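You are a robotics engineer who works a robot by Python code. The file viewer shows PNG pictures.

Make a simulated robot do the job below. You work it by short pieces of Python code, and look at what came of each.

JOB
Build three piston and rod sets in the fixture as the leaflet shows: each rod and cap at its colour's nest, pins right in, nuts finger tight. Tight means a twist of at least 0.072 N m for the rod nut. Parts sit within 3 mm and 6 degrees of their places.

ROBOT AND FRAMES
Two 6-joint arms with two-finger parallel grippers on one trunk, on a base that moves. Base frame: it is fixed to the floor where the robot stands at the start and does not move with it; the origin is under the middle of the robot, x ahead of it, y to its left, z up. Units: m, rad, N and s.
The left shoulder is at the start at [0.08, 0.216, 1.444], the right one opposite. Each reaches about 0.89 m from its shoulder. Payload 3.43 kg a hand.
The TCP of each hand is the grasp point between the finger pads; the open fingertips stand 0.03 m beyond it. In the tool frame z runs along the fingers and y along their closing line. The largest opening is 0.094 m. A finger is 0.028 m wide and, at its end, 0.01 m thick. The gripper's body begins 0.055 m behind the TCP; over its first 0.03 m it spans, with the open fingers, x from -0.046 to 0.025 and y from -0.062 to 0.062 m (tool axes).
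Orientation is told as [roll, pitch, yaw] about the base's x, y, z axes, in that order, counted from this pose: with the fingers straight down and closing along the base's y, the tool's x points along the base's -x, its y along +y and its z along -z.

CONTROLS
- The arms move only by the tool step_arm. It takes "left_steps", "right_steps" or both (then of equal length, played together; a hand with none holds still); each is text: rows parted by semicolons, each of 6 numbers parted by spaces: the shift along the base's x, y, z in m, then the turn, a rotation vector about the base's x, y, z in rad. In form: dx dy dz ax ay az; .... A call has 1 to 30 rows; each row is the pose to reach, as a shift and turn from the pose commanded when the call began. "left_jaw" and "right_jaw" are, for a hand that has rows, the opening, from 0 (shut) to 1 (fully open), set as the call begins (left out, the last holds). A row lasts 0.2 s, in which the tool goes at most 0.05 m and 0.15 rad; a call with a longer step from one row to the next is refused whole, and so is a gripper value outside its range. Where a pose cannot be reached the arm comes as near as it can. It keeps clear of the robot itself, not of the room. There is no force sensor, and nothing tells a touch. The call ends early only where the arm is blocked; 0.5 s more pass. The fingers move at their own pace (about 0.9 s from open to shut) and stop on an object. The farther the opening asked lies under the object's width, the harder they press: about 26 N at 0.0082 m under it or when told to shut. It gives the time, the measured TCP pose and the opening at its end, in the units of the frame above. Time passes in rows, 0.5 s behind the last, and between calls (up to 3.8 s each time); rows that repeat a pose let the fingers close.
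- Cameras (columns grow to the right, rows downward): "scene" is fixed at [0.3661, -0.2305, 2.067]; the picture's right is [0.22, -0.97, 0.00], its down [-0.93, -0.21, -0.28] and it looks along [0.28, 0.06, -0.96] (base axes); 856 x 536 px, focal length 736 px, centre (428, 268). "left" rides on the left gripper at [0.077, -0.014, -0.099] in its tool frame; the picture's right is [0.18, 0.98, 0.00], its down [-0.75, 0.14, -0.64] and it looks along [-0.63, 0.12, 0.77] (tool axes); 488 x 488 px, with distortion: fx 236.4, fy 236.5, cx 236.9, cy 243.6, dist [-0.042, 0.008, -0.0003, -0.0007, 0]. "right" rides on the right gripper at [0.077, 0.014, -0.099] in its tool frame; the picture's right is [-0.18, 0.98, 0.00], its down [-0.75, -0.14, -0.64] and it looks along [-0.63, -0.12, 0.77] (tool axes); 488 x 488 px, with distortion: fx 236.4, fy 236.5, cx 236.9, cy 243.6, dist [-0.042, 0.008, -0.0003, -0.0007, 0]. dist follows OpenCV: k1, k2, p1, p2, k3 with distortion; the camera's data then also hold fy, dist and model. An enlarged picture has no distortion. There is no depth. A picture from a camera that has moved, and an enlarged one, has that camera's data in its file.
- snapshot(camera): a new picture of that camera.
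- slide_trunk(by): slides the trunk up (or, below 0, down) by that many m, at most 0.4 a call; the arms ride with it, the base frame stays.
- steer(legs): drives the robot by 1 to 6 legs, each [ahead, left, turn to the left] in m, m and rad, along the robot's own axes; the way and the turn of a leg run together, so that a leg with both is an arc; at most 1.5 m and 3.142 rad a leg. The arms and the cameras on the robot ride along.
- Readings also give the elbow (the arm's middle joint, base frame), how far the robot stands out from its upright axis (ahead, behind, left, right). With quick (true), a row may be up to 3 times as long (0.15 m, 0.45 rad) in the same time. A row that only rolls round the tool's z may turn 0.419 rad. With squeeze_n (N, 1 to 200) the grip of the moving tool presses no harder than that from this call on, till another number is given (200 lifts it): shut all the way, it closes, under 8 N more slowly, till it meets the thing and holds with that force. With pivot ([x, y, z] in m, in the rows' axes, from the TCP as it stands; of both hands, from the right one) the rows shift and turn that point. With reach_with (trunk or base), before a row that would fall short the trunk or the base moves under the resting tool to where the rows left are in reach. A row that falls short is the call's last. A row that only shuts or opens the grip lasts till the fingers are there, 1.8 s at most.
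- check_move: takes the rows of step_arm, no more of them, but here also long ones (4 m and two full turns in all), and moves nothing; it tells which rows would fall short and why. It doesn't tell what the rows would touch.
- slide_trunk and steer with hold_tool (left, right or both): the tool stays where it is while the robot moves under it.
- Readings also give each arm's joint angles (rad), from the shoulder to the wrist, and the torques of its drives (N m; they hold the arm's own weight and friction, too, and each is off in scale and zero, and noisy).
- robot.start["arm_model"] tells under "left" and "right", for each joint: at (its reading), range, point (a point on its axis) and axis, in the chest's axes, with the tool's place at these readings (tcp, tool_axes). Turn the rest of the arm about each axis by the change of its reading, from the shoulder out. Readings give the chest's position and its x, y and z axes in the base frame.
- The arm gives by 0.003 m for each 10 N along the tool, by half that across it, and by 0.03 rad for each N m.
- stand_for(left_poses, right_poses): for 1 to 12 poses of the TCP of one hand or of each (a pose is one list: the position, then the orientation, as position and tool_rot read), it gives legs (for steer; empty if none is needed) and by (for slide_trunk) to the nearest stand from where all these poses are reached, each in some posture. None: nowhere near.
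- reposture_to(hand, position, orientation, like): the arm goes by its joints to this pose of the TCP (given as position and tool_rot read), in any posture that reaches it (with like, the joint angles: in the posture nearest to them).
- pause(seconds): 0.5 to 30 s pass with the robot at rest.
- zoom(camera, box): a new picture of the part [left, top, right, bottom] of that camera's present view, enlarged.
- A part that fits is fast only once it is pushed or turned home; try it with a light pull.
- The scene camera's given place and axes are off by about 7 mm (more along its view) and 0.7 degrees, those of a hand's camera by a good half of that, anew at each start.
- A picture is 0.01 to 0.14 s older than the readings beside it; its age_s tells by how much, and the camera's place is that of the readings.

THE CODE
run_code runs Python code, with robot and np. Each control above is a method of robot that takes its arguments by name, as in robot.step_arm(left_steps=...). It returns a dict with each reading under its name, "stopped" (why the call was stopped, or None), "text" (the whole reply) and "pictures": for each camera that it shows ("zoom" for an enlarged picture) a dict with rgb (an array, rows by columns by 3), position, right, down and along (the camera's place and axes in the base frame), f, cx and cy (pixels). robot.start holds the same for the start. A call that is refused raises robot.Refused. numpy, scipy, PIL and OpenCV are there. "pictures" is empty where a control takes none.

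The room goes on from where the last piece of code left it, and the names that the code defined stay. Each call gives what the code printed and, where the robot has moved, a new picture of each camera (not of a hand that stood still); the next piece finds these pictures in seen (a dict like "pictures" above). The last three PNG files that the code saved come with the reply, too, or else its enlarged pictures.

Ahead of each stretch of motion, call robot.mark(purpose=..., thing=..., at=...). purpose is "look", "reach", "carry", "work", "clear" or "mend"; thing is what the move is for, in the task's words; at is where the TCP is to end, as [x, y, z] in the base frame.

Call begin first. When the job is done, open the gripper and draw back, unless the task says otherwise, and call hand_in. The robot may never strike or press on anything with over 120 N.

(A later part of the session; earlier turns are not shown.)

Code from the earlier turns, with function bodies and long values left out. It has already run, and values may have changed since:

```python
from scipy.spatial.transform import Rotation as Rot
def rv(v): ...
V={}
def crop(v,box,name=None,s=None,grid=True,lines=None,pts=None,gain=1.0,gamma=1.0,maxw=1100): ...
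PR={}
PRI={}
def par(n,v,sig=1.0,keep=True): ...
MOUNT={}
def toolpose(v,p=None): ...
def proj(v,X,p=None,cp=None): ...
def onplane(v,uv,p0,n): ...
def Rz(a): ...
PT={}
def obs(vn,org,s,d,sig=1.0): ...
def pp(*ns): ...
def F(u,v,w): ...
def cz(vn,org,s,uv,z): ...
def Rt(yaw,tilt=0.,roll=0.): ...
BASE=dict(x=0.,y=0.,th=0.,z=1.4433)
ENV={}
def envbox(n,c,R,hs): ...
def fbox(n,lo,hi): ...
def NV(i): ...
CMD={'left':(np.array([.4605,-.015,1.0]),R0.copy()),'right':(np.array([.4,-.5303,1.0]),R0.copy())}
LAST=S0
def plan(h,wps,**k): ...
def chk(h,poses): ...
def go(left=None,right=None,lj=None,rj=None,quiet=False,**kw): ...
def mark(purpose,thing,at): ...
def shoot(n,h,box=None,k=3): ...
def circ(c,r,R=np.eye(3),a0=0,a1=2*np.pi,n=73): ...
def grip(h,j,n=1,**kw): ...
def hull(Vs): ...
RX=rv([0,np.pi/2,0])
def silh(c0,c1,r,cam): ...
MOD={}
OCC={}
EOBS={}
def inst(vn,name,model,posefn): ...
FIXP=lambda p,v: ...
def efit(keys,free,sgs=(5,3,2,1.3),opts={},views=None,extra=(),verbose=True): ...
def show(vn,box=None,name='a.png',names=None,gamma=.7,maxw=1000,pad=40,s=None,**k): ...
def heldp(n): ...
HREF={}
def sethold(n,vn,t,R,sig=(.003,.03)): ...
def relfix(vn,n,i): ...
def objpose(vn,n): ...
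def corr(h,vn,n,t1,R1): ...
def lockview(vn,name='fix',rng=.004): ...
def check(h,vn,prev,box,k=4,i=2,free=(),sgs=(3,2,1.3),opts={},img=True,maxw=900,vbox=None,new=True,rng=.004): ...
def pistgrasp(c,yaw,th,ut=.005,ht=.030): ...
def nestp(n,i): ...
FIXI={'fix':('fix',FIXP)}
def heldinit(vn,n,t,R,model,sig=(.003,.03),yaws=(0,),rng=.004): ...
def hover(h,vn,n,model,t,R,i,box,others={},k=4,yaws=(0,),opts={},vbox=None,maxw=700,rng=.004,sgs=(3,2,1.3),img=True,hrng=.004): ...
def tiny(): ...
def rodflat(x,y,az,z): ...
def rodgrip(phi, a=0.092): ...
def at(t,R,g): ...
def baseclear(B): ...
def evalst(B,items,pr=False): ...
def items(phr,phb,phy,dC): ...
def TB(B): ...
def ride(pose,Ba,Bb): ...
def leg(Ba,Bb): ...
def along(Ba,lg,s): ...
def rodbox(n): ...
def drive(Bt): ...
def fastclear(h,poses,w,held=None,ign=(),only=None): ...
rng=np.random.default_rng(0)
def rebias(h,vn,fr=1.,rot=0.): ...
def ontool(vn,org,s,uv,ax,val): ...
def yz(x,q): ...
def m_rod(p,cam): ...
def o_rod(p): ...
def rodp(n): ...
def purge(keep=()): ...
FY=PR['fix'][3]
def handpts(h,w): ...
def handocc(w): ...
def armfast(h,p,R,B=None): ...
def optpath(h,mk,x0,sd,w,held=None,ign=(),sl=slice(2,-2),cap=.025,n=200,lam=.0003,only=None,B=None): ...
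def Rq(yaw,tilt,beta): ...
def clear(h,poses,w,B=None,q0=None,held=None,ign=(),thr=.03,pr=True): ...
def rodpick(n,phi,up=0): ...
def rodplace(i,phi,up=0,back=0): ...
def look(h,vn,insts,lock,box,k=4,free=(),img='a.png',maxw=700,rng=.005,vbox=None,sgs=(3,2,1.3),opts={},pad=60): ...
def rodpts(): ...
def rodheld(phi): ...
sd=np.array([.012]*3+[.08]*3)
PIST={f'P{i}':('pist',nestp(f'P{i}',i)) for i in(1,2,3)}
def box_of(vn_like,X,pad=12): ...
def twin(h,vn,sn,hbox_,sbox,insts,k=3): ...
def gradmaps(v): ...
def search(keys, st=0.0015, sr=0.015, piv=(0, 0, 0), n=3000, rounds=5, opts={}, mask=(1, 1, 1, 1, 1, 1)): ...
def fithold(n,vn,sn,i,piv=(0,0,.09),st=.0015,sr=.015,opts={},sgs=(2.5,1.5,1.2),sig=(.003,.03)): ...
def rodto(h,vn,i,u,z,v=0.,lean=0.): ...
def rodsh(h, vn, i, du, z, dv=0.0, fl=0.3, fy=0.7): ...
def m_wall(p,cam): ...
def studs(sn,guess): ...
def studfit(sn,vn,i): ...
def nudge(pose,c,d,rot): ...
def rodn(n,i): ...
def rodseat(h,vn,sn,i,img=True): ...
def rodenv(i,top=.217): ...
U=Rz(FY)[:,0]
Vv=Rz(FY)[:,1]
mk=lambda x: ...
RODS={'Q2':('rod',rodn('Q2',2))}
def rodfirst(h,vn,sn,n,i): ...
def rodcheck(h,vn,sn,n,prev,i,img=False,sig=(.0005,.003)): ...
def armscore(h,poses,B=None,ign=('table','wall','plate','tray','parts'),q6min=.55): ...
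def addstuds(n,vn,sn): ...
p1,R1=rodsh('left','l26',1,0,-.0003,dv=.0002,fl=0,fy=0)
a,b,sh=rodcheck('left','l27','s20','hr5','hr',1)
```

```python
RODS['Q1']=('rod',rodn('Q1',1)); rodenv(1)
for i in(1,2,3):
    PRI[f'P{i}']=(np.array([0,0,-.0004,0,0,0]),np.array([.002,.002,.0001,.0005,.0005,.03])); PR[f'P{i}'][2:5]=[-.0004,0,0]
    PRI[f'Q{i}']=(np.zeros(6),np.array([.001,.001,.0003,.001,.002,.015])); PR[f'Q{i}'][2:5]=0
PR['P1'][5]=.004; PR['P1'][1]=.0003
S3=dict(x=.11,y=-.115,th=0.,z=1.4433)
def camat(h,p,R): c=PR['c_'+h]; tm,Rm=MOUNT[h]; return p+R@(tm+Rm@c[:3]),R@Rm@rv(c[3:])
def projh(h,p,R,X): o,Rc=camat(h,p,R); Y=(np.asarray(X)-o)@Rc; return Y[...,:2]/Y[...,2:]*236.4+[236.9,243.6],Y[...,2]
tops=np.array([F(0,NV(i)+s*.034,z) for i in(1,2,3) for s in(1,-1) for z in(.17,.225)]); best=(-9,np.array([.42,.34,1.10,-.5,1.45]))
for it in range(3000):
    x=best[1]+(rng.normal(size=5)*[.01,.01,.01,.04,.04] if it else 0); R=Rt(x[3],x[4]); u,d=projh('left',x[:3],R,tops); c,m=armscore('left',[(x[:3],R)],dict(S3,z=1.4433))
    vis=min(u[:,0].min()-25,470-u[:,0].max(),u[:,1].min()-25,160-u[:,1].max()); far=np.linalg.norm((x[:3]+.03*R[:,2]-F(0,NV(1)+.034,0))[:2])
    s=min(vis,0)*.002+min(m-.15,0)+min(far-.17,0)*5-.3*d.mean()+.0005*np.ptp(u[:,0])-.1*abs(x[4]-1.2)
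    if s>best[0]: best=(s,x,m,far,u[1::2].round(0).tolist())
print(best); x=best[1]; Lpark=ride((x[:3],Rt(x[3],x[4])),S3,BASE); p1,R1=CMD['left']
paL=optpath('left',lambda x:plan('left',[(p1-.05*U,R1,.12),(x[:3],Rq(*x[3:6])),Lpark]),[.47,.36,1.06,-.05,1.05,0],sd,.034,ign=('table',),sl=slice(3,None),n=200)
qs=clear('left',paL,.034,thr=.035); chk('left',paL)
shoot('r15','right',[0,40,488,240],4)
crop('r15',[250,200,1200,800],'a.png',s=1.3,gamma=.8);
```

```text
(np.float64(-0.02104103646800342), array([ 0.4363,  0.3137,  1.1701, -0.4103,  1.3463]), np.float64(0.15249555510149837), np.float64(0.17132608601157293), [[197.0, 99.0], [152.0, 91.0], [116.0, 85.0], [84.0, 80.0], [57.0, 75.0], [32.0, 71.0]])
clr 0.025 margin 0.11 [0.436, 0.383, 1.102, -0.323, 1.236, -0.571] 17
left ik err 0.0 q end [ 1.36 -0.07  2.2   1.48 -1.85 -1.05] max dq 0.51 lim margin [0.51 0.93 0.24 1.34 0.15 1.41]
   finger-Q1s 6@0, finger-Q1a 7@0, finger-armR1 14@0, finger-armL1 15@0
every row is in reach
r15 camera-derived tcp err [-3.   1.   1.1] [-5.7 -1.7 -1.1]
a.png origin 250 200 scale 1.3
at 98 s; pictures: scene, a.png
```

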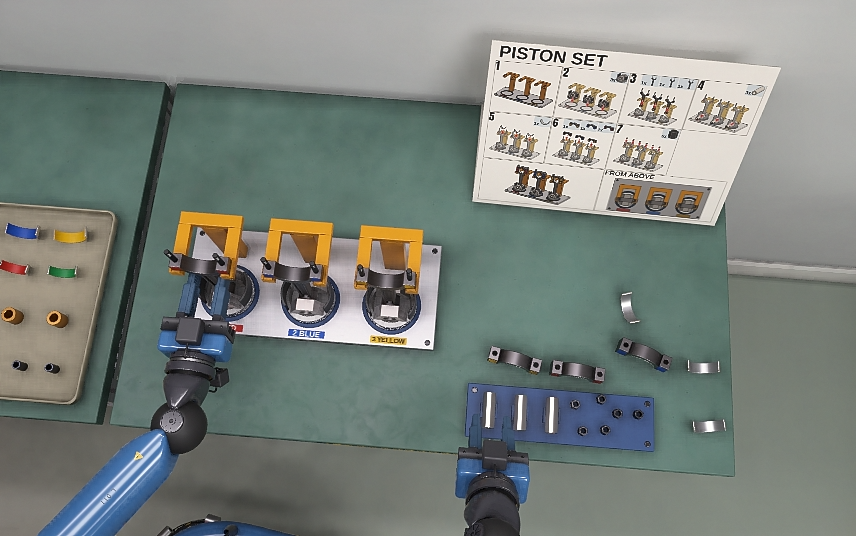

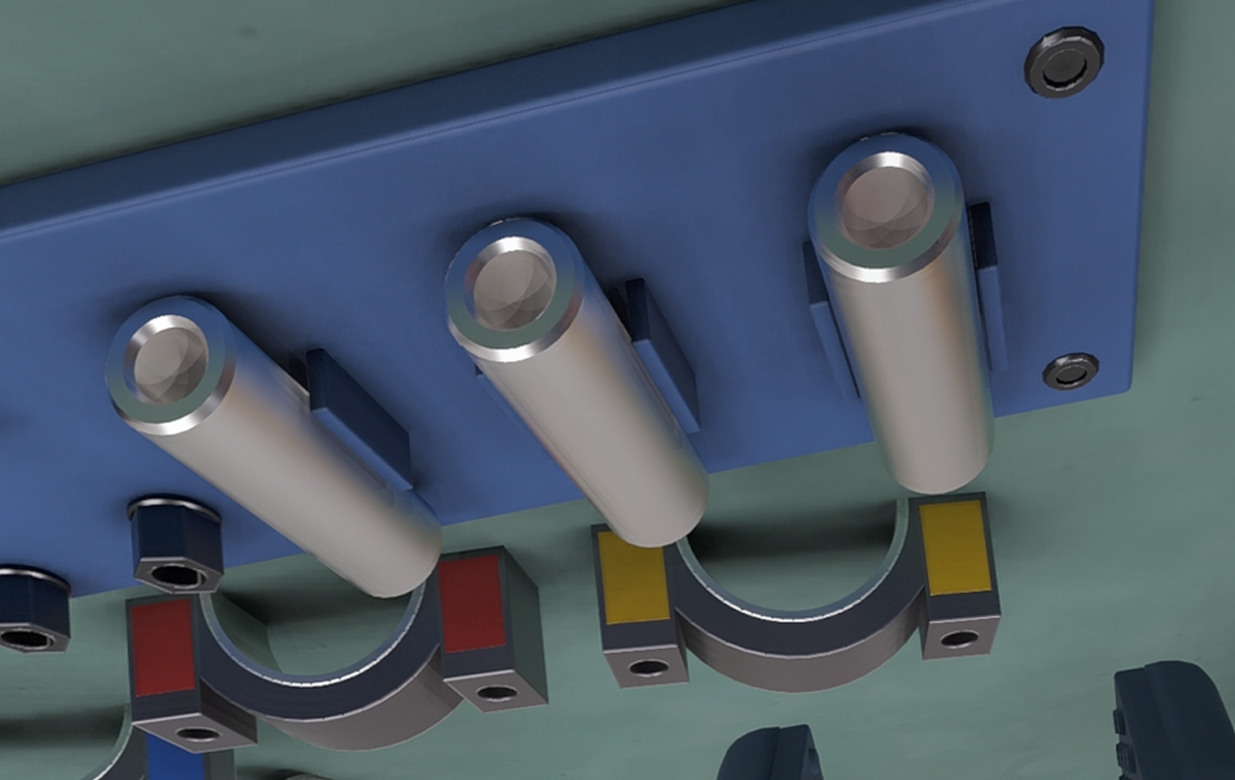

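```python
par('pind',[.0275,.0097,.0012,.0060],[.002,.0004,.0004,.001]) # half length, r, chamfer, mouth r
def m_pin(p,cam):
    L,r,c,ri=p['pind']; C={}
    for s in(-1,1): C[f'end{s}']=circ([s*L,0,0],r-c,RX,n=37); C[f'rim{s}']=circ([s*(L-c),0,0],r,RX,n=37)
    C['mouth']=circ([-L,0,0],ri,RX,n=37)
    for k,x in enumerate(silh([-L+c,0,0],[L-c,0,0],r,cam)): C[f'sil{k}']=x
    return C
def o_pin(p): L,r,c,ri=p['pind']; return [hull(np.vstack([circ([s*L,0,0],r-c,RX,n=25)[:-1] for s in(1,-1)]+[circ([s*(L-c),0,0],r,RX,n=25)[:-1] for s in(1,-1)]))]
MOD['pin']=m_pin;OCC['pin']=o_pin
def pinp(n): return lambda p,v:(np.r_[p[n][:2],p['tray'][2]+p['pind'][1]+p['pinz'][0]],Rz(p[n][2]))
par('pinz',0.,.0005)
for i,(a,b) in enumerate([((170,337),(161,527)),((342,350),(333,542)),((510,364),(502,556))]):
    A,B_=[cz('s0',(2750,1980),.9,u,PR['tray'][2]+.0193) for u in(a,b)]; par(f'pin{i}',np.r_[(A+B_)[:2]/2,FY],[.003,.003,.02],keep=False); print(np.linalg.norm(A-B_))
    for vn in['s0','r15']: inst(vn,f'pin{i}','pin',pinp(f'pin{i}'))
inst('r15','fix','fix',FIXP); inst('r15','P3','pist',nestp('P3',3)); PRI['v_r15']=(np.zeros(6),np.array([.0015]*3+[.003]*3))
obs('r15',(250,200),1.3,dict(tFL=(1064,62),tBL=(1070.5,371),n0=(177,573)))
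print(lockview('r15'))
efit([('r15','fix'),('r15','P3')],['v_r15'],sgs=(3,2))
kp=[(vn,f'pin{i}') for vn in['s0','r15'] for i in range(3)]
efit(kp+[('r15','fix'),('r15','P3')],['v_r15','pin0','pin1','pin2','pind','pinz','tray','tscr','nuth','c_right']+[f'n{i}' for i in range(6)]+['v_r0','v_r1','v_r3','v_r5'],sgs=(4,3,2,1.3),views=['s0','r15','r0','r1','r3','r5'])
pp('pind','pinz','pin0','pin1','pin2','tray','nuth','v_r15','c_right')
show('r15',[300,250,1100,700],'a.png',maxw=1100,names=['pin0','pin1','pin2']); show('s0',[2850,2320,3400,2640],'b.png',maxw=1000,names=['pin0','pin1','pin2'],gamma=.9)
print('cradle',[((onplane('r15',np.array([250,200])+np.array(u)/1.3,np.r_[PR['pin1'][:2],0]+Vv*.0125,Vv)-np.r_[PR['pin1'][:2],PR['tray'][2]])@Rz(FY)*1000).round(1) for u in[(643,280),(649,340),(700,430),(695,378)]])
```

```text
0.05467600867942141
0.055201068256525404
0.055132452921708944
(np.float64(2.056210284123505), array([-0.003 , -0.0015,  0.    ]), 0)
r15 pts rms 7.4 [('tFL', [-0.8, -13.8]), ('tBL', [-0.8, -9.9]), ('n0', [0.4, -6.3])]; ('r15', 'fix') 436 med 0.36; ('r15', 'P3') 592 med 0.36; 
s0 pts rms 0.6 []; r0 pts rms 0.62 []; r1 pts rms 0.23 []; r15 pts rms 0.53 []; ('s0', 'fix') 2467 med 0.32; ('s0', 'pB') 400 med 0.67; ('s0', 'pC') 770 med 0.38; ('r3', 'fix') 537 med 0.48; ('r3', 'P2') 237 med 0.72; ('r3', 'held') 1270 med 0.19; ('r5', 'fix') 515 med 0.57; ('r5', 'P3') 1256 med 0.25; ('s0', 'Rb') 534 med 0.44; ('s0', 'Ry') 559 med 0.37; ('s0', 'Rr') 522 med 0.39; ('s0', 'pin0') 117 med 0.61; ('s0', 'pin1') 113 med 0.84; ('s0', 'pin2') 111 med 0.51; ('r15', 'pin0') 151 med 0.83; ('r15', 'pin1') 134 med 0.98; ('r15', 'pin2') 98 med 1.2; ('r15', 'fix') 418 med 0.27; ('r15', 'P3') 590 med 0.31; 
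pind [0.028  0.0095 0.0012 0.0056] +- [0.0001 0.     0.0001 0.0001]
pinz [-0.0008] +- [0.0002]
pin0 [ 0.5072 -0.2949  0.149 ] +- [0.0001 0.0001 0.0032]
pin1 [ 0.5143 -0.3448  0.1376] +- [0.0001 0.0001 0.0039]
pin2 [ 0.5212 -0.3929  0.1353] +- [0.0001 0.0001 0.0047]
tray [ 0.5234 -0.4086  0.8682  0.1407] +- [0.0001 0.0001 0.0003 0.0008]
nuth [0.0115] +- [0.0003]
v_r15 [ 0.0017  0.0007  0.0001  0.0017  0.0011 -0.0021] +- [0.0002 0.0001 0.0002 0.001  0.0014 0.0009]
c_right [-0.0065  0.0027  0.0012  0.0034 -0.0079 -0.0081] +- [0.0001 0.0001 0.     0.0007 0.0007 0.0007]
a.png origin 300 250 scale 1.375
b.png origin 2850 2320 scale 1.8182
cradle [array([-8.8, 12.5, -1.4]), array([-8.9, 12.5,  8. ]), array([14.8, 12.5,  8. ]), array([15.2, 12.5, -1.3])]
at 98 s; pictures: a.png, b.png
```

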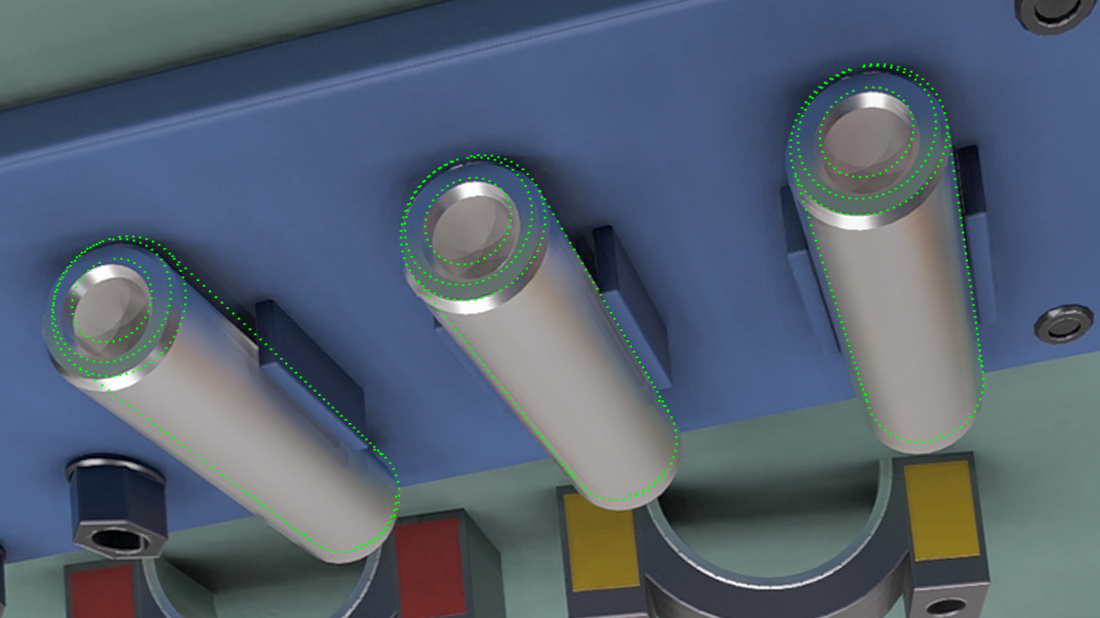

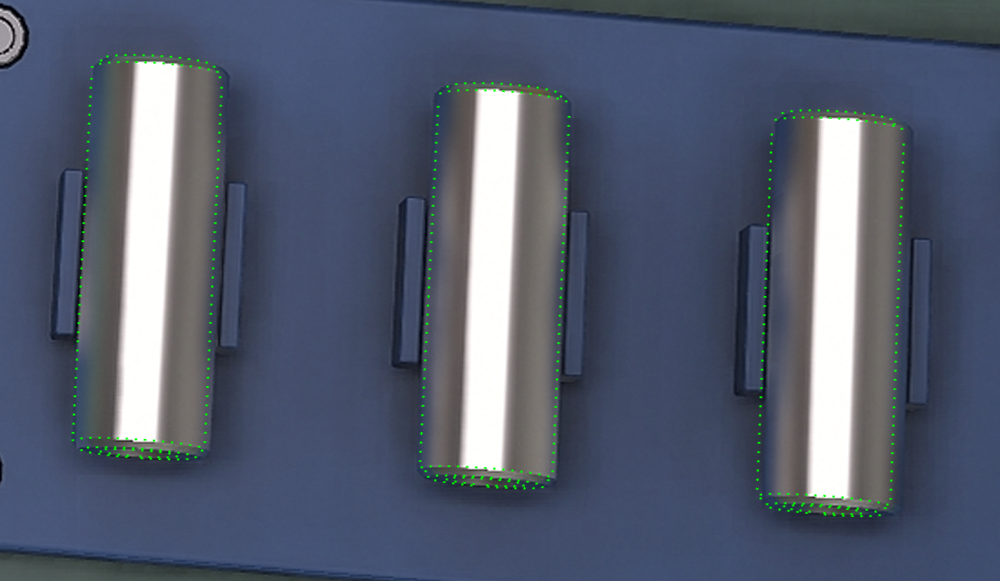

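```python
for k in kp: EOBS.pop(k,None)
PR['pind']=np.array([.0285,.0097,.0012,.0060]); par('pinz',0.,.002,keep=False)
for i,u in enumerate([(885.5,200),(511.5,283),(166.5,366)]):
    PT[f'pe{i}']=lambda p,i=i:(lambda tr:tr[0]-tr[1][:,0]*p['pind'][0])(pinp(f'pin{i}')(p,None)); obs('r15',(250,200),1.3,{f'pe{i}':u},.7)
fr=['pin0','pin1','pin2','pind','pinz']
efit(kp[:3],fr,sgs=(3,2),views=['s0','r15'],verbose=False)
efit(kp,fr,sgs=(2,1.5,1.2),views=['s0','r15']); pp(*fr)
show('r15',[300,250,1100,700],'a.png',maxw=1100,names=['pin0','pin1','pin2']); purge()
```

```text
s0 pts rms 0.6 []; r15 pts rms 1.98 [('pe2', [-0.9, -4.1])]; ('s0', 'fix') 2467 med 0.32; ('s0', 'pB') 400 med 0.67; ('s0', 'pC') 770 med 0.38; ('s0', 'Rb') 534 med 0.44; ('s0', 'Ry') 559 med 0.37; ('s0', 'Rr') 522 med 0.39; ('r15', 'fix') 418 med 0.27; ('r15', 'P3') 590 med 0.31; ('s0', 'pin0') 120 med 0.22; ('s0', 'pin1') 120 med 0.25; ('s0', 'pin2') 114 med 0.47; ('r15', 'pin0') 201 med 0.24; ('r15', 'pin1') 202 med 0.29; ('r15', 'pin2') 199 med 0.2; 
pin0 [ 0.507  -0.2953  0.1422] +- [0.0001 0.     0.0022]
pin1 [ 0.5141 -0.3445  0.1404] +- [0.0001 0.0001 0.0024]
pin2 [ 0.5212 -0.3937  0.1414] +- [0.0001 0.0001 0.0028]
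pind [0.0278 0.0099 0.001  0.0064] +- [0.0001 0.     0.     0.0001]
pinz [0.0003] +- [0.0001]
a.png origin 300 250 scale 1.375
at 98 s; pictures: a.png
```

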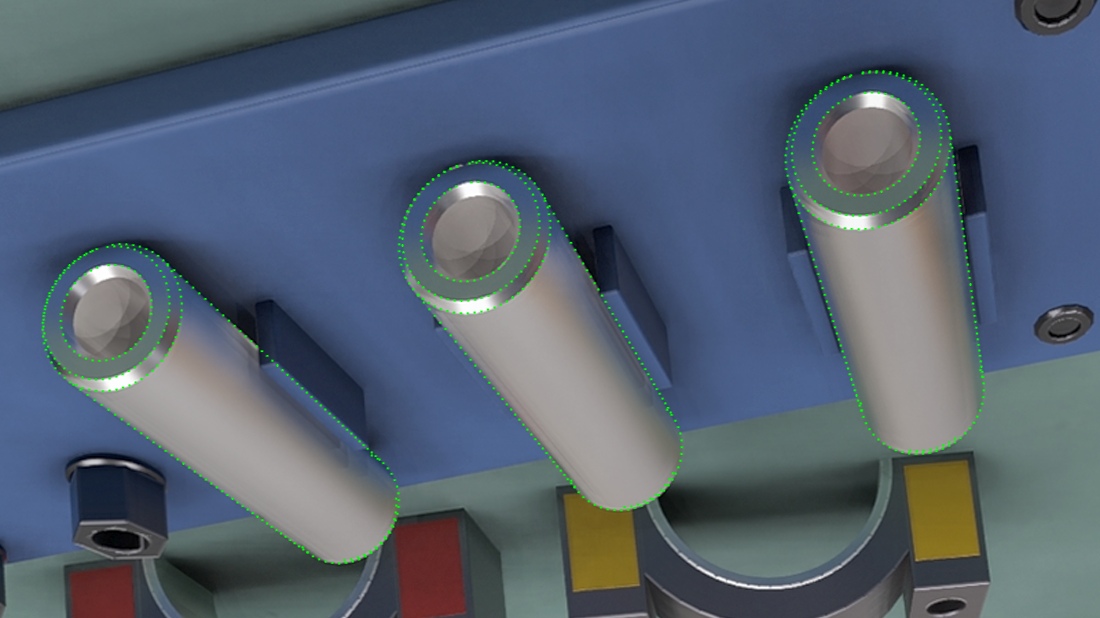

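```python
TP=np.radians(45)
def pingrip(): R=Rt(0,TP); return np.array([-.0129,0,.0017])-.03*R[:,2],R
def pinpose(i): return pinp(f'pin{i}')(PR,None)
rebias('right','r15',1.,.5)
for i in range(3):
    t,R=pinpose(i); envbox(f'pin{i}',t,R@RX,[.0099,.0278])
    for s in(1,-1): envbox(f'cr{i}{s}',t+R@[0,s*.0117,-.0055],R,[.012,.0015,.0047])
del ENV['parts']; envbox('tray',PR['tray'][:3]-[0,0,.004],Rz(PR['tray'][3]),[.041,.147,.004]); fbox('caps',[-.115,-.59,-.014],[-.06,-.28,.02]); fbox('nuts',[-.185,-.57,-.014],[-.115,-.45,.007])
pg,Rg=at(*pinpose(0),pingrip())
paR=plan('right',[(pg-.025*Rg[:,2]+[0,0,.008],Rg,.1),(pg,Rg,.05)],smooth=.4); clear('right',paR,.034,thr=.012); chk('right',paR); clear('right',[(pg,Rg)],.020,thr=.012)
p1,R1=CMD['left']; paL=plan('left',[(p1-.05*U,R1,.12),(np.array([.436,.383,1.102]),Rq(-.323,1.236,-.571),.15,.5),Lpark+(.17,.55)]); clear('left',paL,.034); chk('left',paL)
paR=[CMD['right']]*(len(paL)-len(paR))+paR
mark('reach','pin',pg); go(left=paL,right=paR)
look('right','r16',{f'pin{i}':('pin',pinp(f'pin{i}')) for i in range(3)}|FIXI|{'P3':PIST['P3']},'pin0',[100,90,488,270],maxw=1000,vbox=[450,400,1300,1000],rng=.003)
```

```text
right ik err 0.0 q end [ 0.55 -0.02  1.6   0.57 -1.01 -0.87] max dq 0.05 lim margin [1.28 1.09 0.72 2.29 0.8  2.14]
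   finger-tray 2@7, finger-cr0-1 5@7, finger-cr01 5@7, finger-pin0 7@7, finger-table 10@7, finger-cr11 10@7
every row is in reach
right ik err 0.0 q end [ 0.55 -0.02  1.6   0.57 -1.01 -0.87] max dq  lim margin [1.31 1.13 0.97 2.29 1.   2.14]
   finger-pin0 0@0, finger-tray 2@0, finger-cr0-1 3@0, finger-cr01 3@0, finger-table 10@0
left ik err 0.0 q end [ 1.36 -0.07  2.2   1.48 -1.85 -1.05] max dq 0.42 lim margin [0.51 0.93 0.24 1.34 0.15 1.41]
   finger-Q1s 6@0, finger-Q1a 7@0, finger-armR1 14@0, finger-armL1 15@0
every row is in reach
left t 103.4 stop None pos [0.2811, 0.5094, 1.1682] err mm [-1.5  2.4 -1.9] rot mrad [ 4. -1. -7.] w 0.0338 chest [-0.0447, 0.08, 1.4437]
right t 103.4 stop None pos [0.4742, -0.301, 0.9008] err mm [ 0.9 -0.8 -0.5] rot mrad [-4. -1. -5.] w 0.034 chest [-0.0447, 0.08, 1.4437]
r16 camera-derived tcp err [ 0.5 -0.2 -2.8] [-3.5  0.  -4.5]
lock (np.float64(1.942828704735111), array([-0.001 ,  0.    , -0.0025]), 0)
('r16', 'pin0') 200 med 0.13; ('r16', 'pin1') 155 med 0.18; ('r16', 'pin2') 72 med 0.2; ('r16', 'fix') 305 med 0.54; ('r16', 'P3') 588 med 0.46; 
true tcp err [ 1.4  0.  -0.2] [-4.5 -0.8 -6.6]
a.png origin 450 400 scale 1.1765
at 103 s; pictures: scene, right, left, a.png
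```

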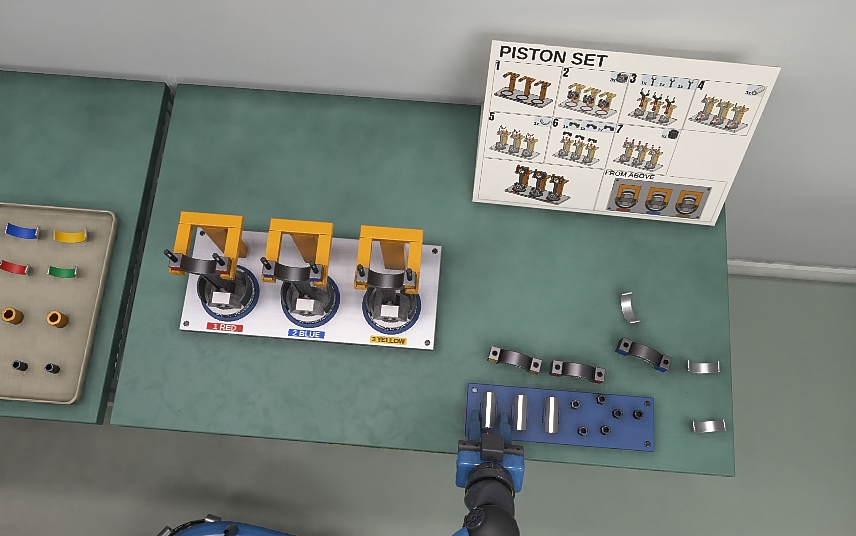

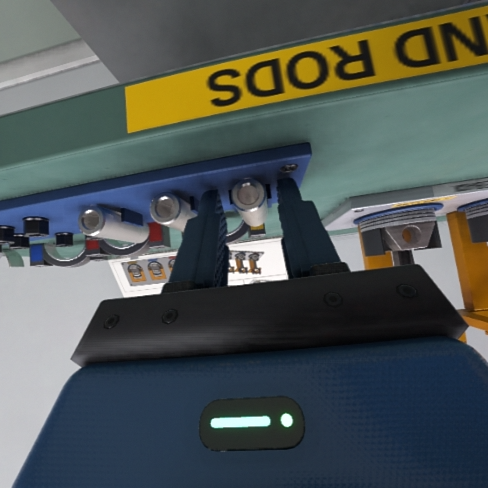

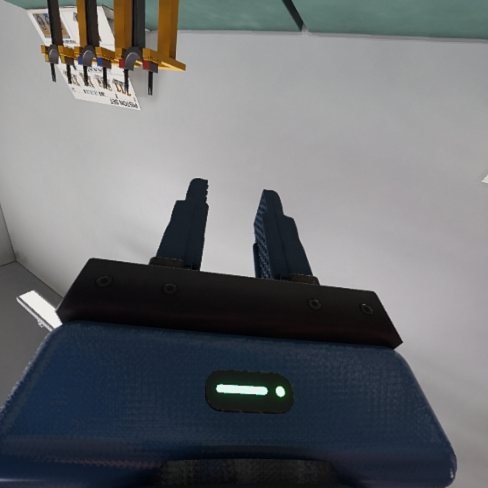

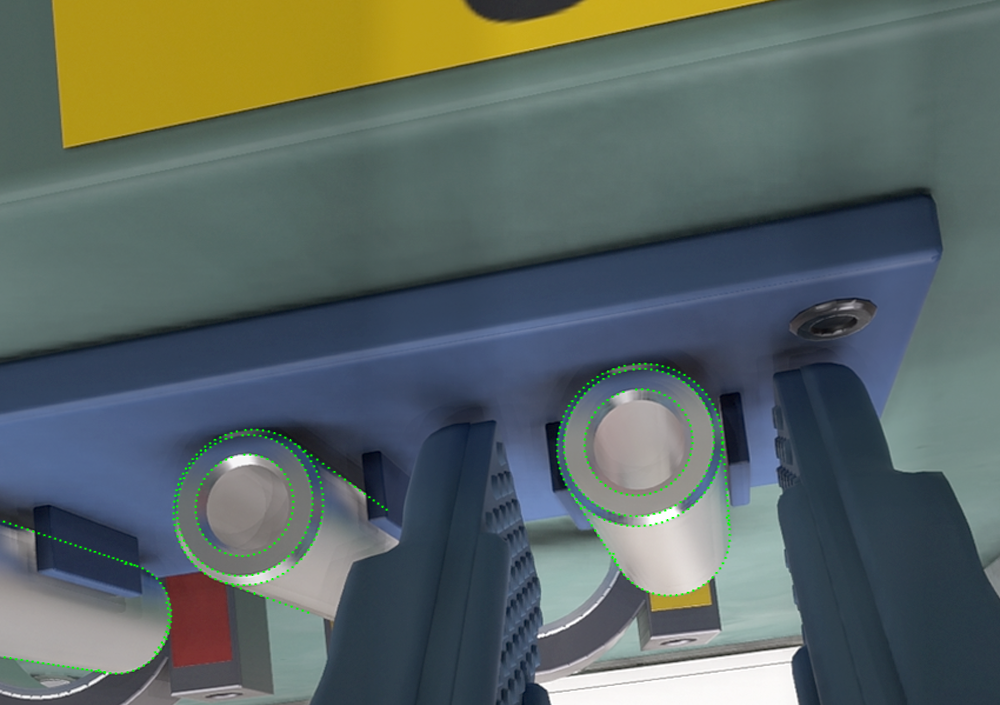

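```python
grip('right',0)
HZ=PR['pdim'][2]-.0004
def pinpts(): return np.vstack([circ([x,0,0],.0099,RX,n=13) for x in np.linspace(-.0278,.0278,5)])
g=pingrip(); heldpin=(pinpts()-g[0])@g[1]
def pinfront(i,gap): return F(PR[f'P{i}'][0]-.0292-.0278-gap,NV(i)+PR[f'P{i}'][1],HZ),Rz(FY)
def pincarry(k,i):
    del ENV[f'pin{k}']; p0,R0_=CMD['right']; ph,Rh=at(*pinfront(i,.006),pingrip())
    pa=plan('right',[(p0+[0,0,.03],R0_,.08),(ph-.035*U+[0,0,.004],Rh,.2),(ph,Rh,.06)]); clear('right',pa,.02,held=heldpin,thr=.015); chk('right',pa); return pa
def pinhover(vn,sn,n,i,gap=.006,img=True):
    c=proj('s0',F(-.04,NV(i),.03))/6
    twin('right',vn,sn,[140,90,380,275],[c[0]-71,c[1]-45,c[0]+71,c[1]+44],dict(FIXI,**{f'P{i}':PIST[f'P{i}']},**RODS),k=6)
    print(lockview(vn,f'P{i}',rng=.005)); efit([(vn,'fix'),(vn,f'P{i}'),(sn,f'P{i}')],['v_'+vn,f'P{i}'],sgs=(3,2),verbose=False,opts={(sn,f'P{i}'):dict(only=('top','sk'))})
    t,R=toolpose(vn); g=pingrip(); Q=R@g[1].T; sethold(n,vn,t-Q@g[0],Q,(.003,.01))
    for x in[vn,sn]: inst(x,'held','pin',heldp(n))
    s,t,R=search([(vn,'held'),(sn,'held')],.001,.006,piv=(-.02,0,0),mask=(1,1,1,0,1,1)); sethold(n,vn,t,R,(.002,.006))
    efit([(vn,'fix'),(vn,f'P{i}'),(sn,f'P{i}'),(vn,'held'),(sn,'held')],['v_'+vn,f'P{i}',n],sgs=(2.5,1.5,1.2),opts={(sn,f'P{i}'):dict(only=('top','sk'))})
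    return pinreport(vn,sn,i,img)
def pinreport(vn,sn,i,img=True,name='held'):
    t,R=objpose(vn,name); tp,Rp=objpose(vn,f'P{i}'); tip=(t+R[:,0]*PR['pind'][0]-tp)@Rp-[-PR['boss'][1],0,PR['pdim'][2]]; tail=(t-R[:,0]*PR['pind'][0]-tp)@Rp-[-PR['boss'][1],0,PR['pdim'][2]]
    tt,RR=toolpose(vn); c=V[vn]['cmd']['right']
    print('tip vs bore mouth',(tip*1000).round(2),'tail',(tail*1000).round(2),'piston',(PR[f'P{i}']*1000).round(2),'tcp err',((tt-c[0])*1000).round(1),(Rot.from_matrix(RR@c[1].T).as_rotvec()*1000).round(1))
    if img:
        u=proj(vn,tp+Rp@[-.03,0,.03]); show(vn,[u[0]-330,u[1]-300,u[0]+330,u[1]+230],'a.png',maxw=900,names=[name,f'P{i}'])
        if sn: u=proj(sn,tp+Rp@[-.04,0,.03]); show(sn,[u[0]-170,u[1]-170,u[0]+170,u[1]+200],'b.png',maxw=700,names=[name,f'P{i}'],only=('top','sk','end','rim','sil'))
    else: tiny()
    purge(); return tip,tail
if .017<LAST['right_width']<.022:
    pa=pincarry(0,2); mark('carry','pin',pa[-1][0]); go(right=pa); tip,tail=pinhover('r17','s22','hp0',2)
```

```text
right t 104.4 stop None pos [0.4738, -0.3014, 0.901] err mm [ 0.5 -1.2 -0.3] rot mrad [-4. -2. -0.] w 0.019 chest [-0.0446, 0.0799, 1.4437]
right ik err 0.0 q end [-0.36  0.04  1.62 -0.2  -0.89  0.28] max dq 0.16 lim margin [1.31 1.01 0.75 2.3  0.95 2.14]
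   held-n2 -5@14, held-cr01 2@0, held-cr0-1 2@0, held-tray 4@0, finger-cr0-1 5@0, finger-cr01 5@0, finger-tray 6@0, held-table 11@0, held-caps 12@3, finger-table 13@0
every row is in reach
right t 107.8 stop None pos [0.525, 0.013, 0.9281] err mm [ 1.6 -0.5 -0.1] rot mrad [-5.  1.  1.] w 0.019 chest [-0.0447, 0.08, 1.4437]
r17 camera-derived tcp err [ 0.8 -0.3 -0.5] [-5.9  1.7  0.2]
(np.float64(1.1279082143766235), array([-0.001 ,  0.0015, -0.001 ]), 0)
('r17', 'fix') 730 med 0.45; ('r17', 'P2') 217 med 0.53; ('s22', 'P2') 146 med 0.69; ('r17', 'held') 201 med 0.15; ('s22', 'held') 46 med 0.28; 
tip vs bore mouth [-5.58 -1.65  0.23] tail [-61.25  -2.14   0.53] piston [ 0.03  0.09 -0.44 -0.1   0.02  1.74] tcp err [ 1.9 -1.7  0.5] [-5.3  3.4 -0.5]
a.png origin 1212 984 scale 1.3585
b.png origin 1660 1744 scale 1.5135
at 108 s; pictures: scene, right, a.png, b.png
```

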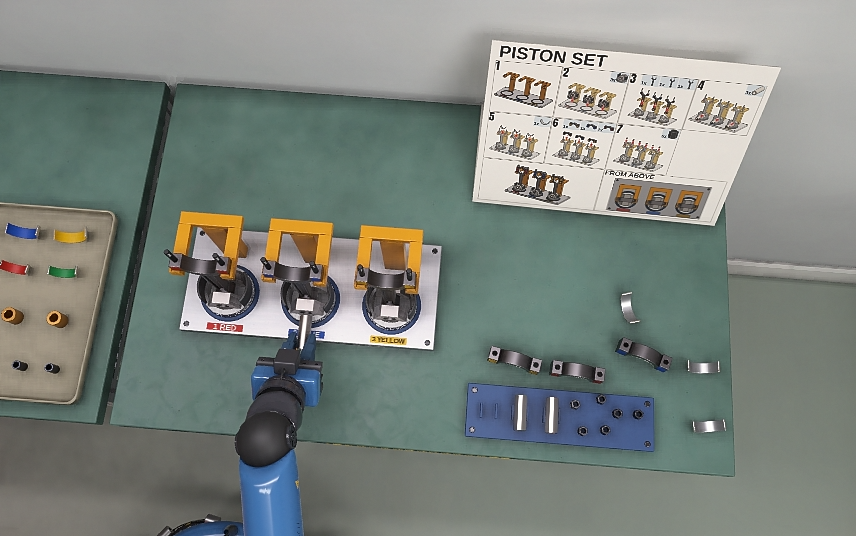

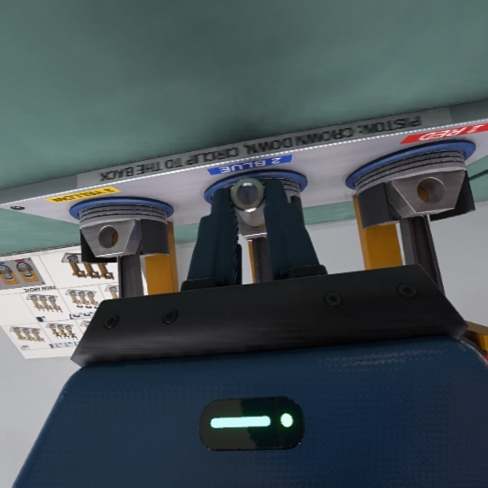

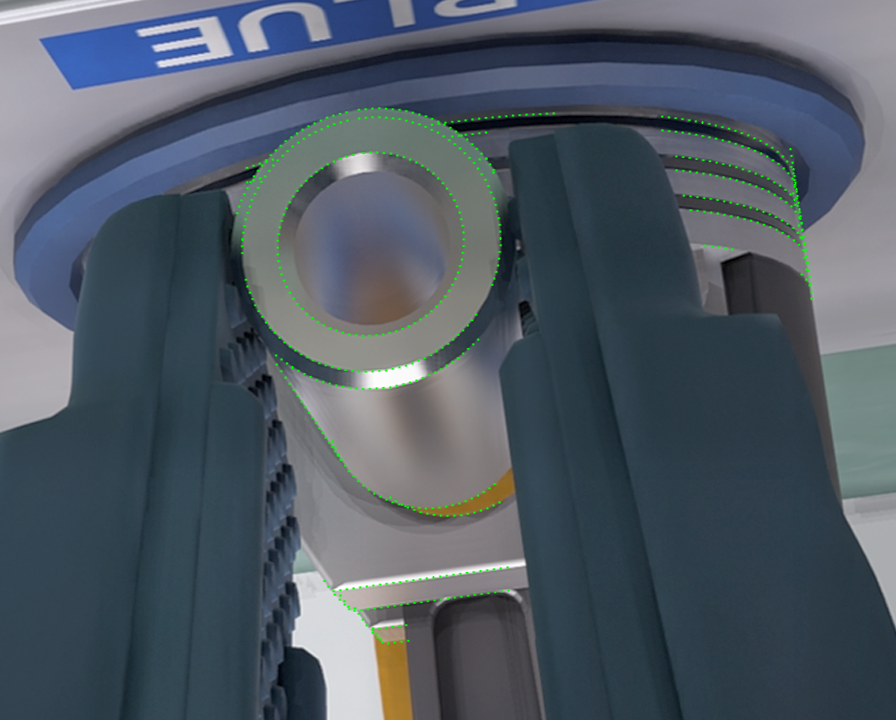

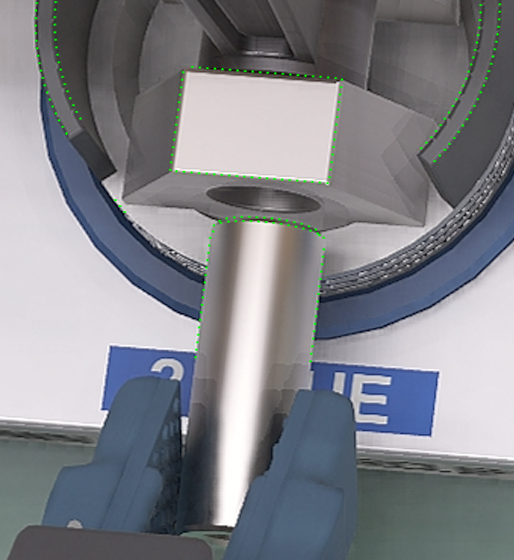

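```python
def pinto(vn,i,depth,dv=0.,dz=0.,fa=1.):
    # pin tip at this depth past the bore's mouth, on the bore's axis; fa: share of its angle error taken out
    tp,Rp=objpose(vn,f'P{i}'); t,R=objpose(vn,'held'); ax=R[:,0]; w=np.cross(ax,Rz(FY+.5*PR[f'P{i}'][5])[:,0])*fa; R1=rv(w)@R
    tip=tp+Rp@[-PR['boss'][1]+depth,dv,PR['pdim'][2]+dz]; return corr('right',vn,'held',tip-R1[:,0]*PR['pind'][0],R1)
def pincheck(vn,sn,n,prev,i,img=False,sig=(.0005,.004)):
    c=proj('s0',F(-.04,NV(i),.03))/6
    twin('right',vn,sn,[70,110,470,275],[c[0]-71,c[1]-45,c[0]+71,c[1]+44],dict(FIXI,**PIST,**RODS),k=5)
    HREF[n]=HREF[prev]; par(n,PR[prev],[sig[0]]*3+[sig[1]]*3,keep=False)
    for x in[vn,sn]: inst(x,'held','pin',heldp(n))
    o={(sn,f'P{i}'):dict(only=('top','sk','hole'))}; ks=[(vn,'fix')]+[(vn,f'P{j}') for j in(1,2,3)]+[(sn,f'P{i}')]
    lockview(vn,'fix',rng=.004); efit(ks,['v_'+vn,f'P{i}'],sgs=(4,2),verbose=False,opts=o)
    efit(ks+[(vn,'held'),(sn,'held')],['v_'+vn,f'P{i}',n],sgs=(3,2,1.3),opts=o); print('slip',((PR[n]-PR[prev])*1000).round(1))
    return pinreport(vn,sn,i,img)
p1,R1=pinto('r17',2,-.002,dv=-.0001,dz=.0001,fa=.9)
mark('carry','pin',p1); go(right=plan('right',[(p1-.002*U,R1,.01),(p1,R1,.01)],smooth=.2))
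tip,tail=pincheck('r18','s23','hp0b','hp0',2)
```

```text
right t 108.7 stop None pos [0.5267, 0.0146, 0.9271] err mm [ 0.1 -1.5 -0.7] rot mrad [-4.  1.  2.] w 0.019 chest [-0.0446, 0.0801, 1.4437]
r18 camera-derived tcp err [-1.4 -0.6 -0.4] [-4.  -3.8  1.1]
('r18', 'fix') 1033 med 0.54; ('r18', 'P1') 1111 med 0.41; ('r18', 'P2') 187 med 0.49; ('r18', 'P3') 879 med 0.42; ('s23', 'P2') 171 med 0.78; ('r18', 'held') 185 med 0.18; ('s23', 'held') 45 med 0.66; 
slip [ 0.  -0.  -0.   1.2  0.2  1.2]
tip vs bore mouth [-3.13 -0.22 -0.24] tail [-58.8    0.05  -0.36] piston [-0.12  0.1  -0.35 -0.07  0.05  4.04] tcp err [ 0.6 -2.   0.1] [-4.   0.9 -1.3]
at 109 s; pictures: scene, t.png
```

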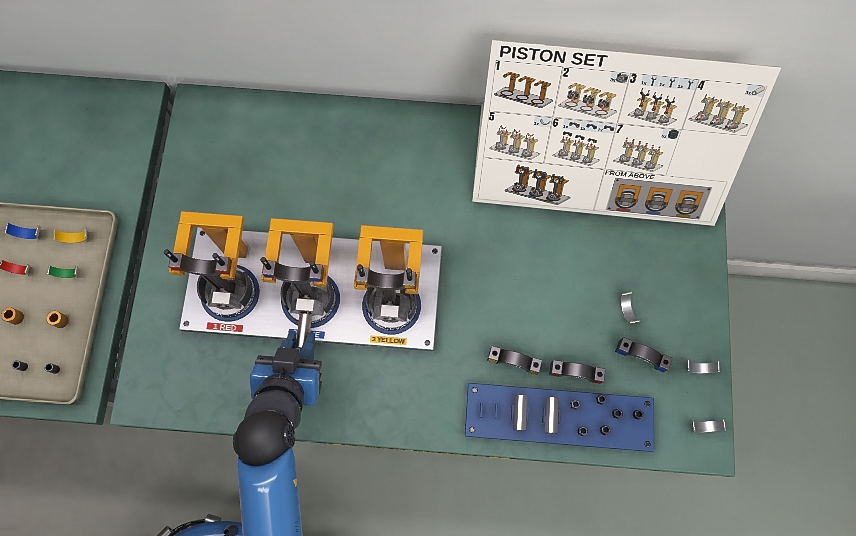

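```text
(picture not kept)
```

```python
def loosen(i,on=True):
    PRI[f'P{i}']=(np.array([0,0,-.0004,0,0,0]),np.array([.002,.002,.0004,.004,.006,.03]) if on else np.array([.002,.002,.0001,.0005,.0005,.03]))
loosen(2)
p1,R1=pinto('r18',2,.005,dz=.0001,fa=0)
mark('work','pin',p1); go(right=plan('right',[(p1,R1,.015)],smooth=.2))
tip,tail=pincheck('r19','s24','hp0c','hp0b',2,img=True)
```

```text
right t 109.8 stop None pos [0.5355, 0.0156, 0.9269] err mm [ 0.9 -1.9 -1.2] rot mrad [-2. -4.  2.] w 0.019 chest [-0.0446, 0.0801, 1.4437]
r19 camera-derived tcp err [-0.4 -0.5 -2.1] [-4.4 -3.6  1.8]
('r19', 'fix') 1033 med 0.57; ('r19', 'P1') 1050 med 0.45; ('r19', 'P2') 327 med 0.52; ('r19', 'P3') 849 med 0.42; ('s24', 'P2') 166 med 0.68; ('r19', 'held') 148 med 0.18; ('s24', 'held') 21 med 0.51; 
slip [-0.  -0.   0.1  0.9  0.5  0.9]
tip vs bore mouth [ 5.14 -0.17 -0.2 ] tail [-50.53   0.46  -0.43] piston [-0.07 -0.23 -0.32 -2.32  1.9   9.78] tcp err [ 0.8 -2.5 -0.1] [-3.5  0.2 -0.9]
a.png origin 940 760 scale 1.3585
b.png origin 1662 1745 scale 1.5135
at 110 s; pictures: scene, right, a.png, b.png
```

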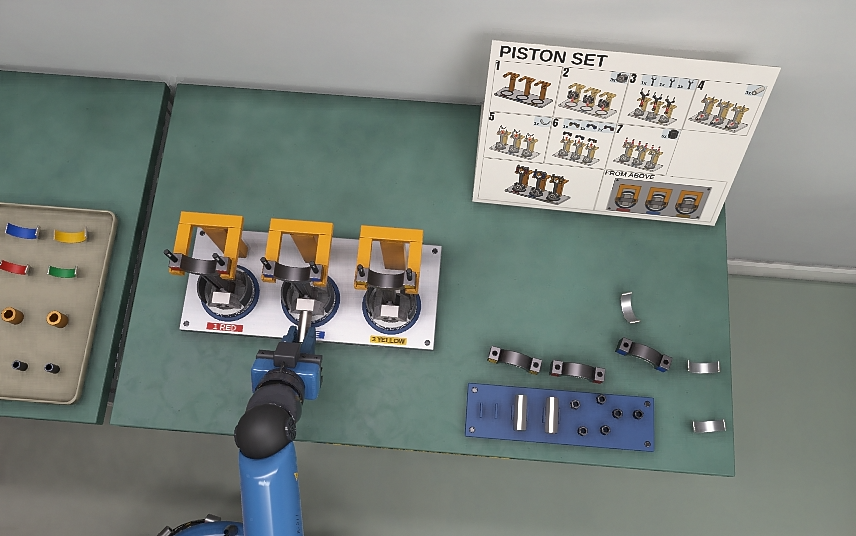

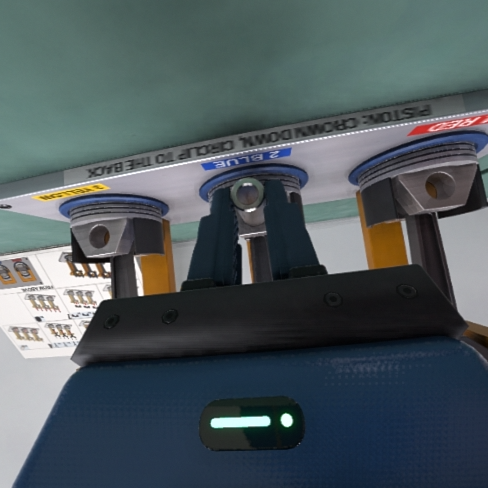

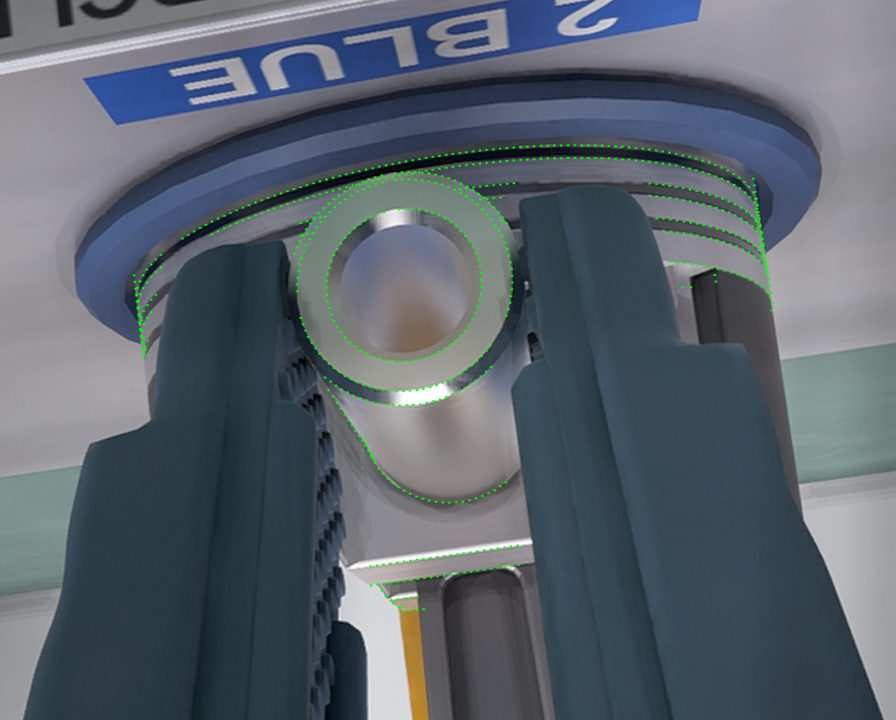

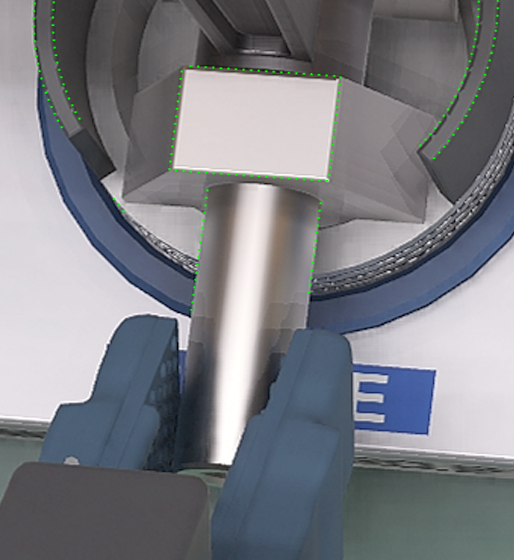

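```python
def fingerreach(vn):
    t,R=objpose(vn,'held'); tt,RR=toolpose(vn); return ((t+R[:,0]*PR['pind'][0])-(tt+RR@[-.0136,0,.03]))@U
print('tip ahead of finger',fingerreach('r19'))
def pinabs(vn,i,depth,v,dz=0.):
    t,R=objpose(vn,'held'); tip=F(PR[f'P{i}'][0]-PR['boss'][1]+depth,NV(i)+v,HZ+dz); return corr('right',vn,'held',tip-R[:,0]*PR['pind'][0],R)
p1,R1=pinabs('r19',2,.0235,-.0003,.0001)
mark('work','pin',p1); go(right=plan('right',[(p1,R1,.018)],smooth=.2))
tip,tail=pincheck('r20','s25','hp0d','hp0b',2,img=True)
```

```text
tip ahead of finger 0.030254693658573008
right t 111.2 stop None pos [0.5529, 0.0178, 0.9278] err mm [ 0.2 -2.5 -0.5] rot mrad [-4.  1.  1.] w 0.019 chest [-0.0447, 0.0798, 1.4437]
r20 camera-derived tcp err [-0.8 -0.4 -1. ] [-7.2  0.7  1.4]
('r20', 'fix') 991 med 0.61; ('r20', 'P1') 997 med 0.44; ('r20', 'P2') 610 med 0.24; ('r20', 'P3') 767 med 0.48; ('s25', 'P2') 159 med 0.79; ('r20', 'held') 160 med 0.18; ('s25', 'held') 1 med 0.1; 
slip [-0.1  0.   0.1 -0.2 -0.1 -0.1]
tip vs bore mouth [22.33 -0.12  0.18] tail [-33.34  -0.33   0.19] piston [ 0.45  0.27 -0.3  -0.11 -1.03 -4.89] tcp err [ 0.1 -2.1  0.1] [-4.6  2.  -1.9]
a.png origin 932 731 scale 1.3585
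b.png origin 1658 1743 scale 1.5135
at 111 s; pictures: scene, right, a.png, b.png
```

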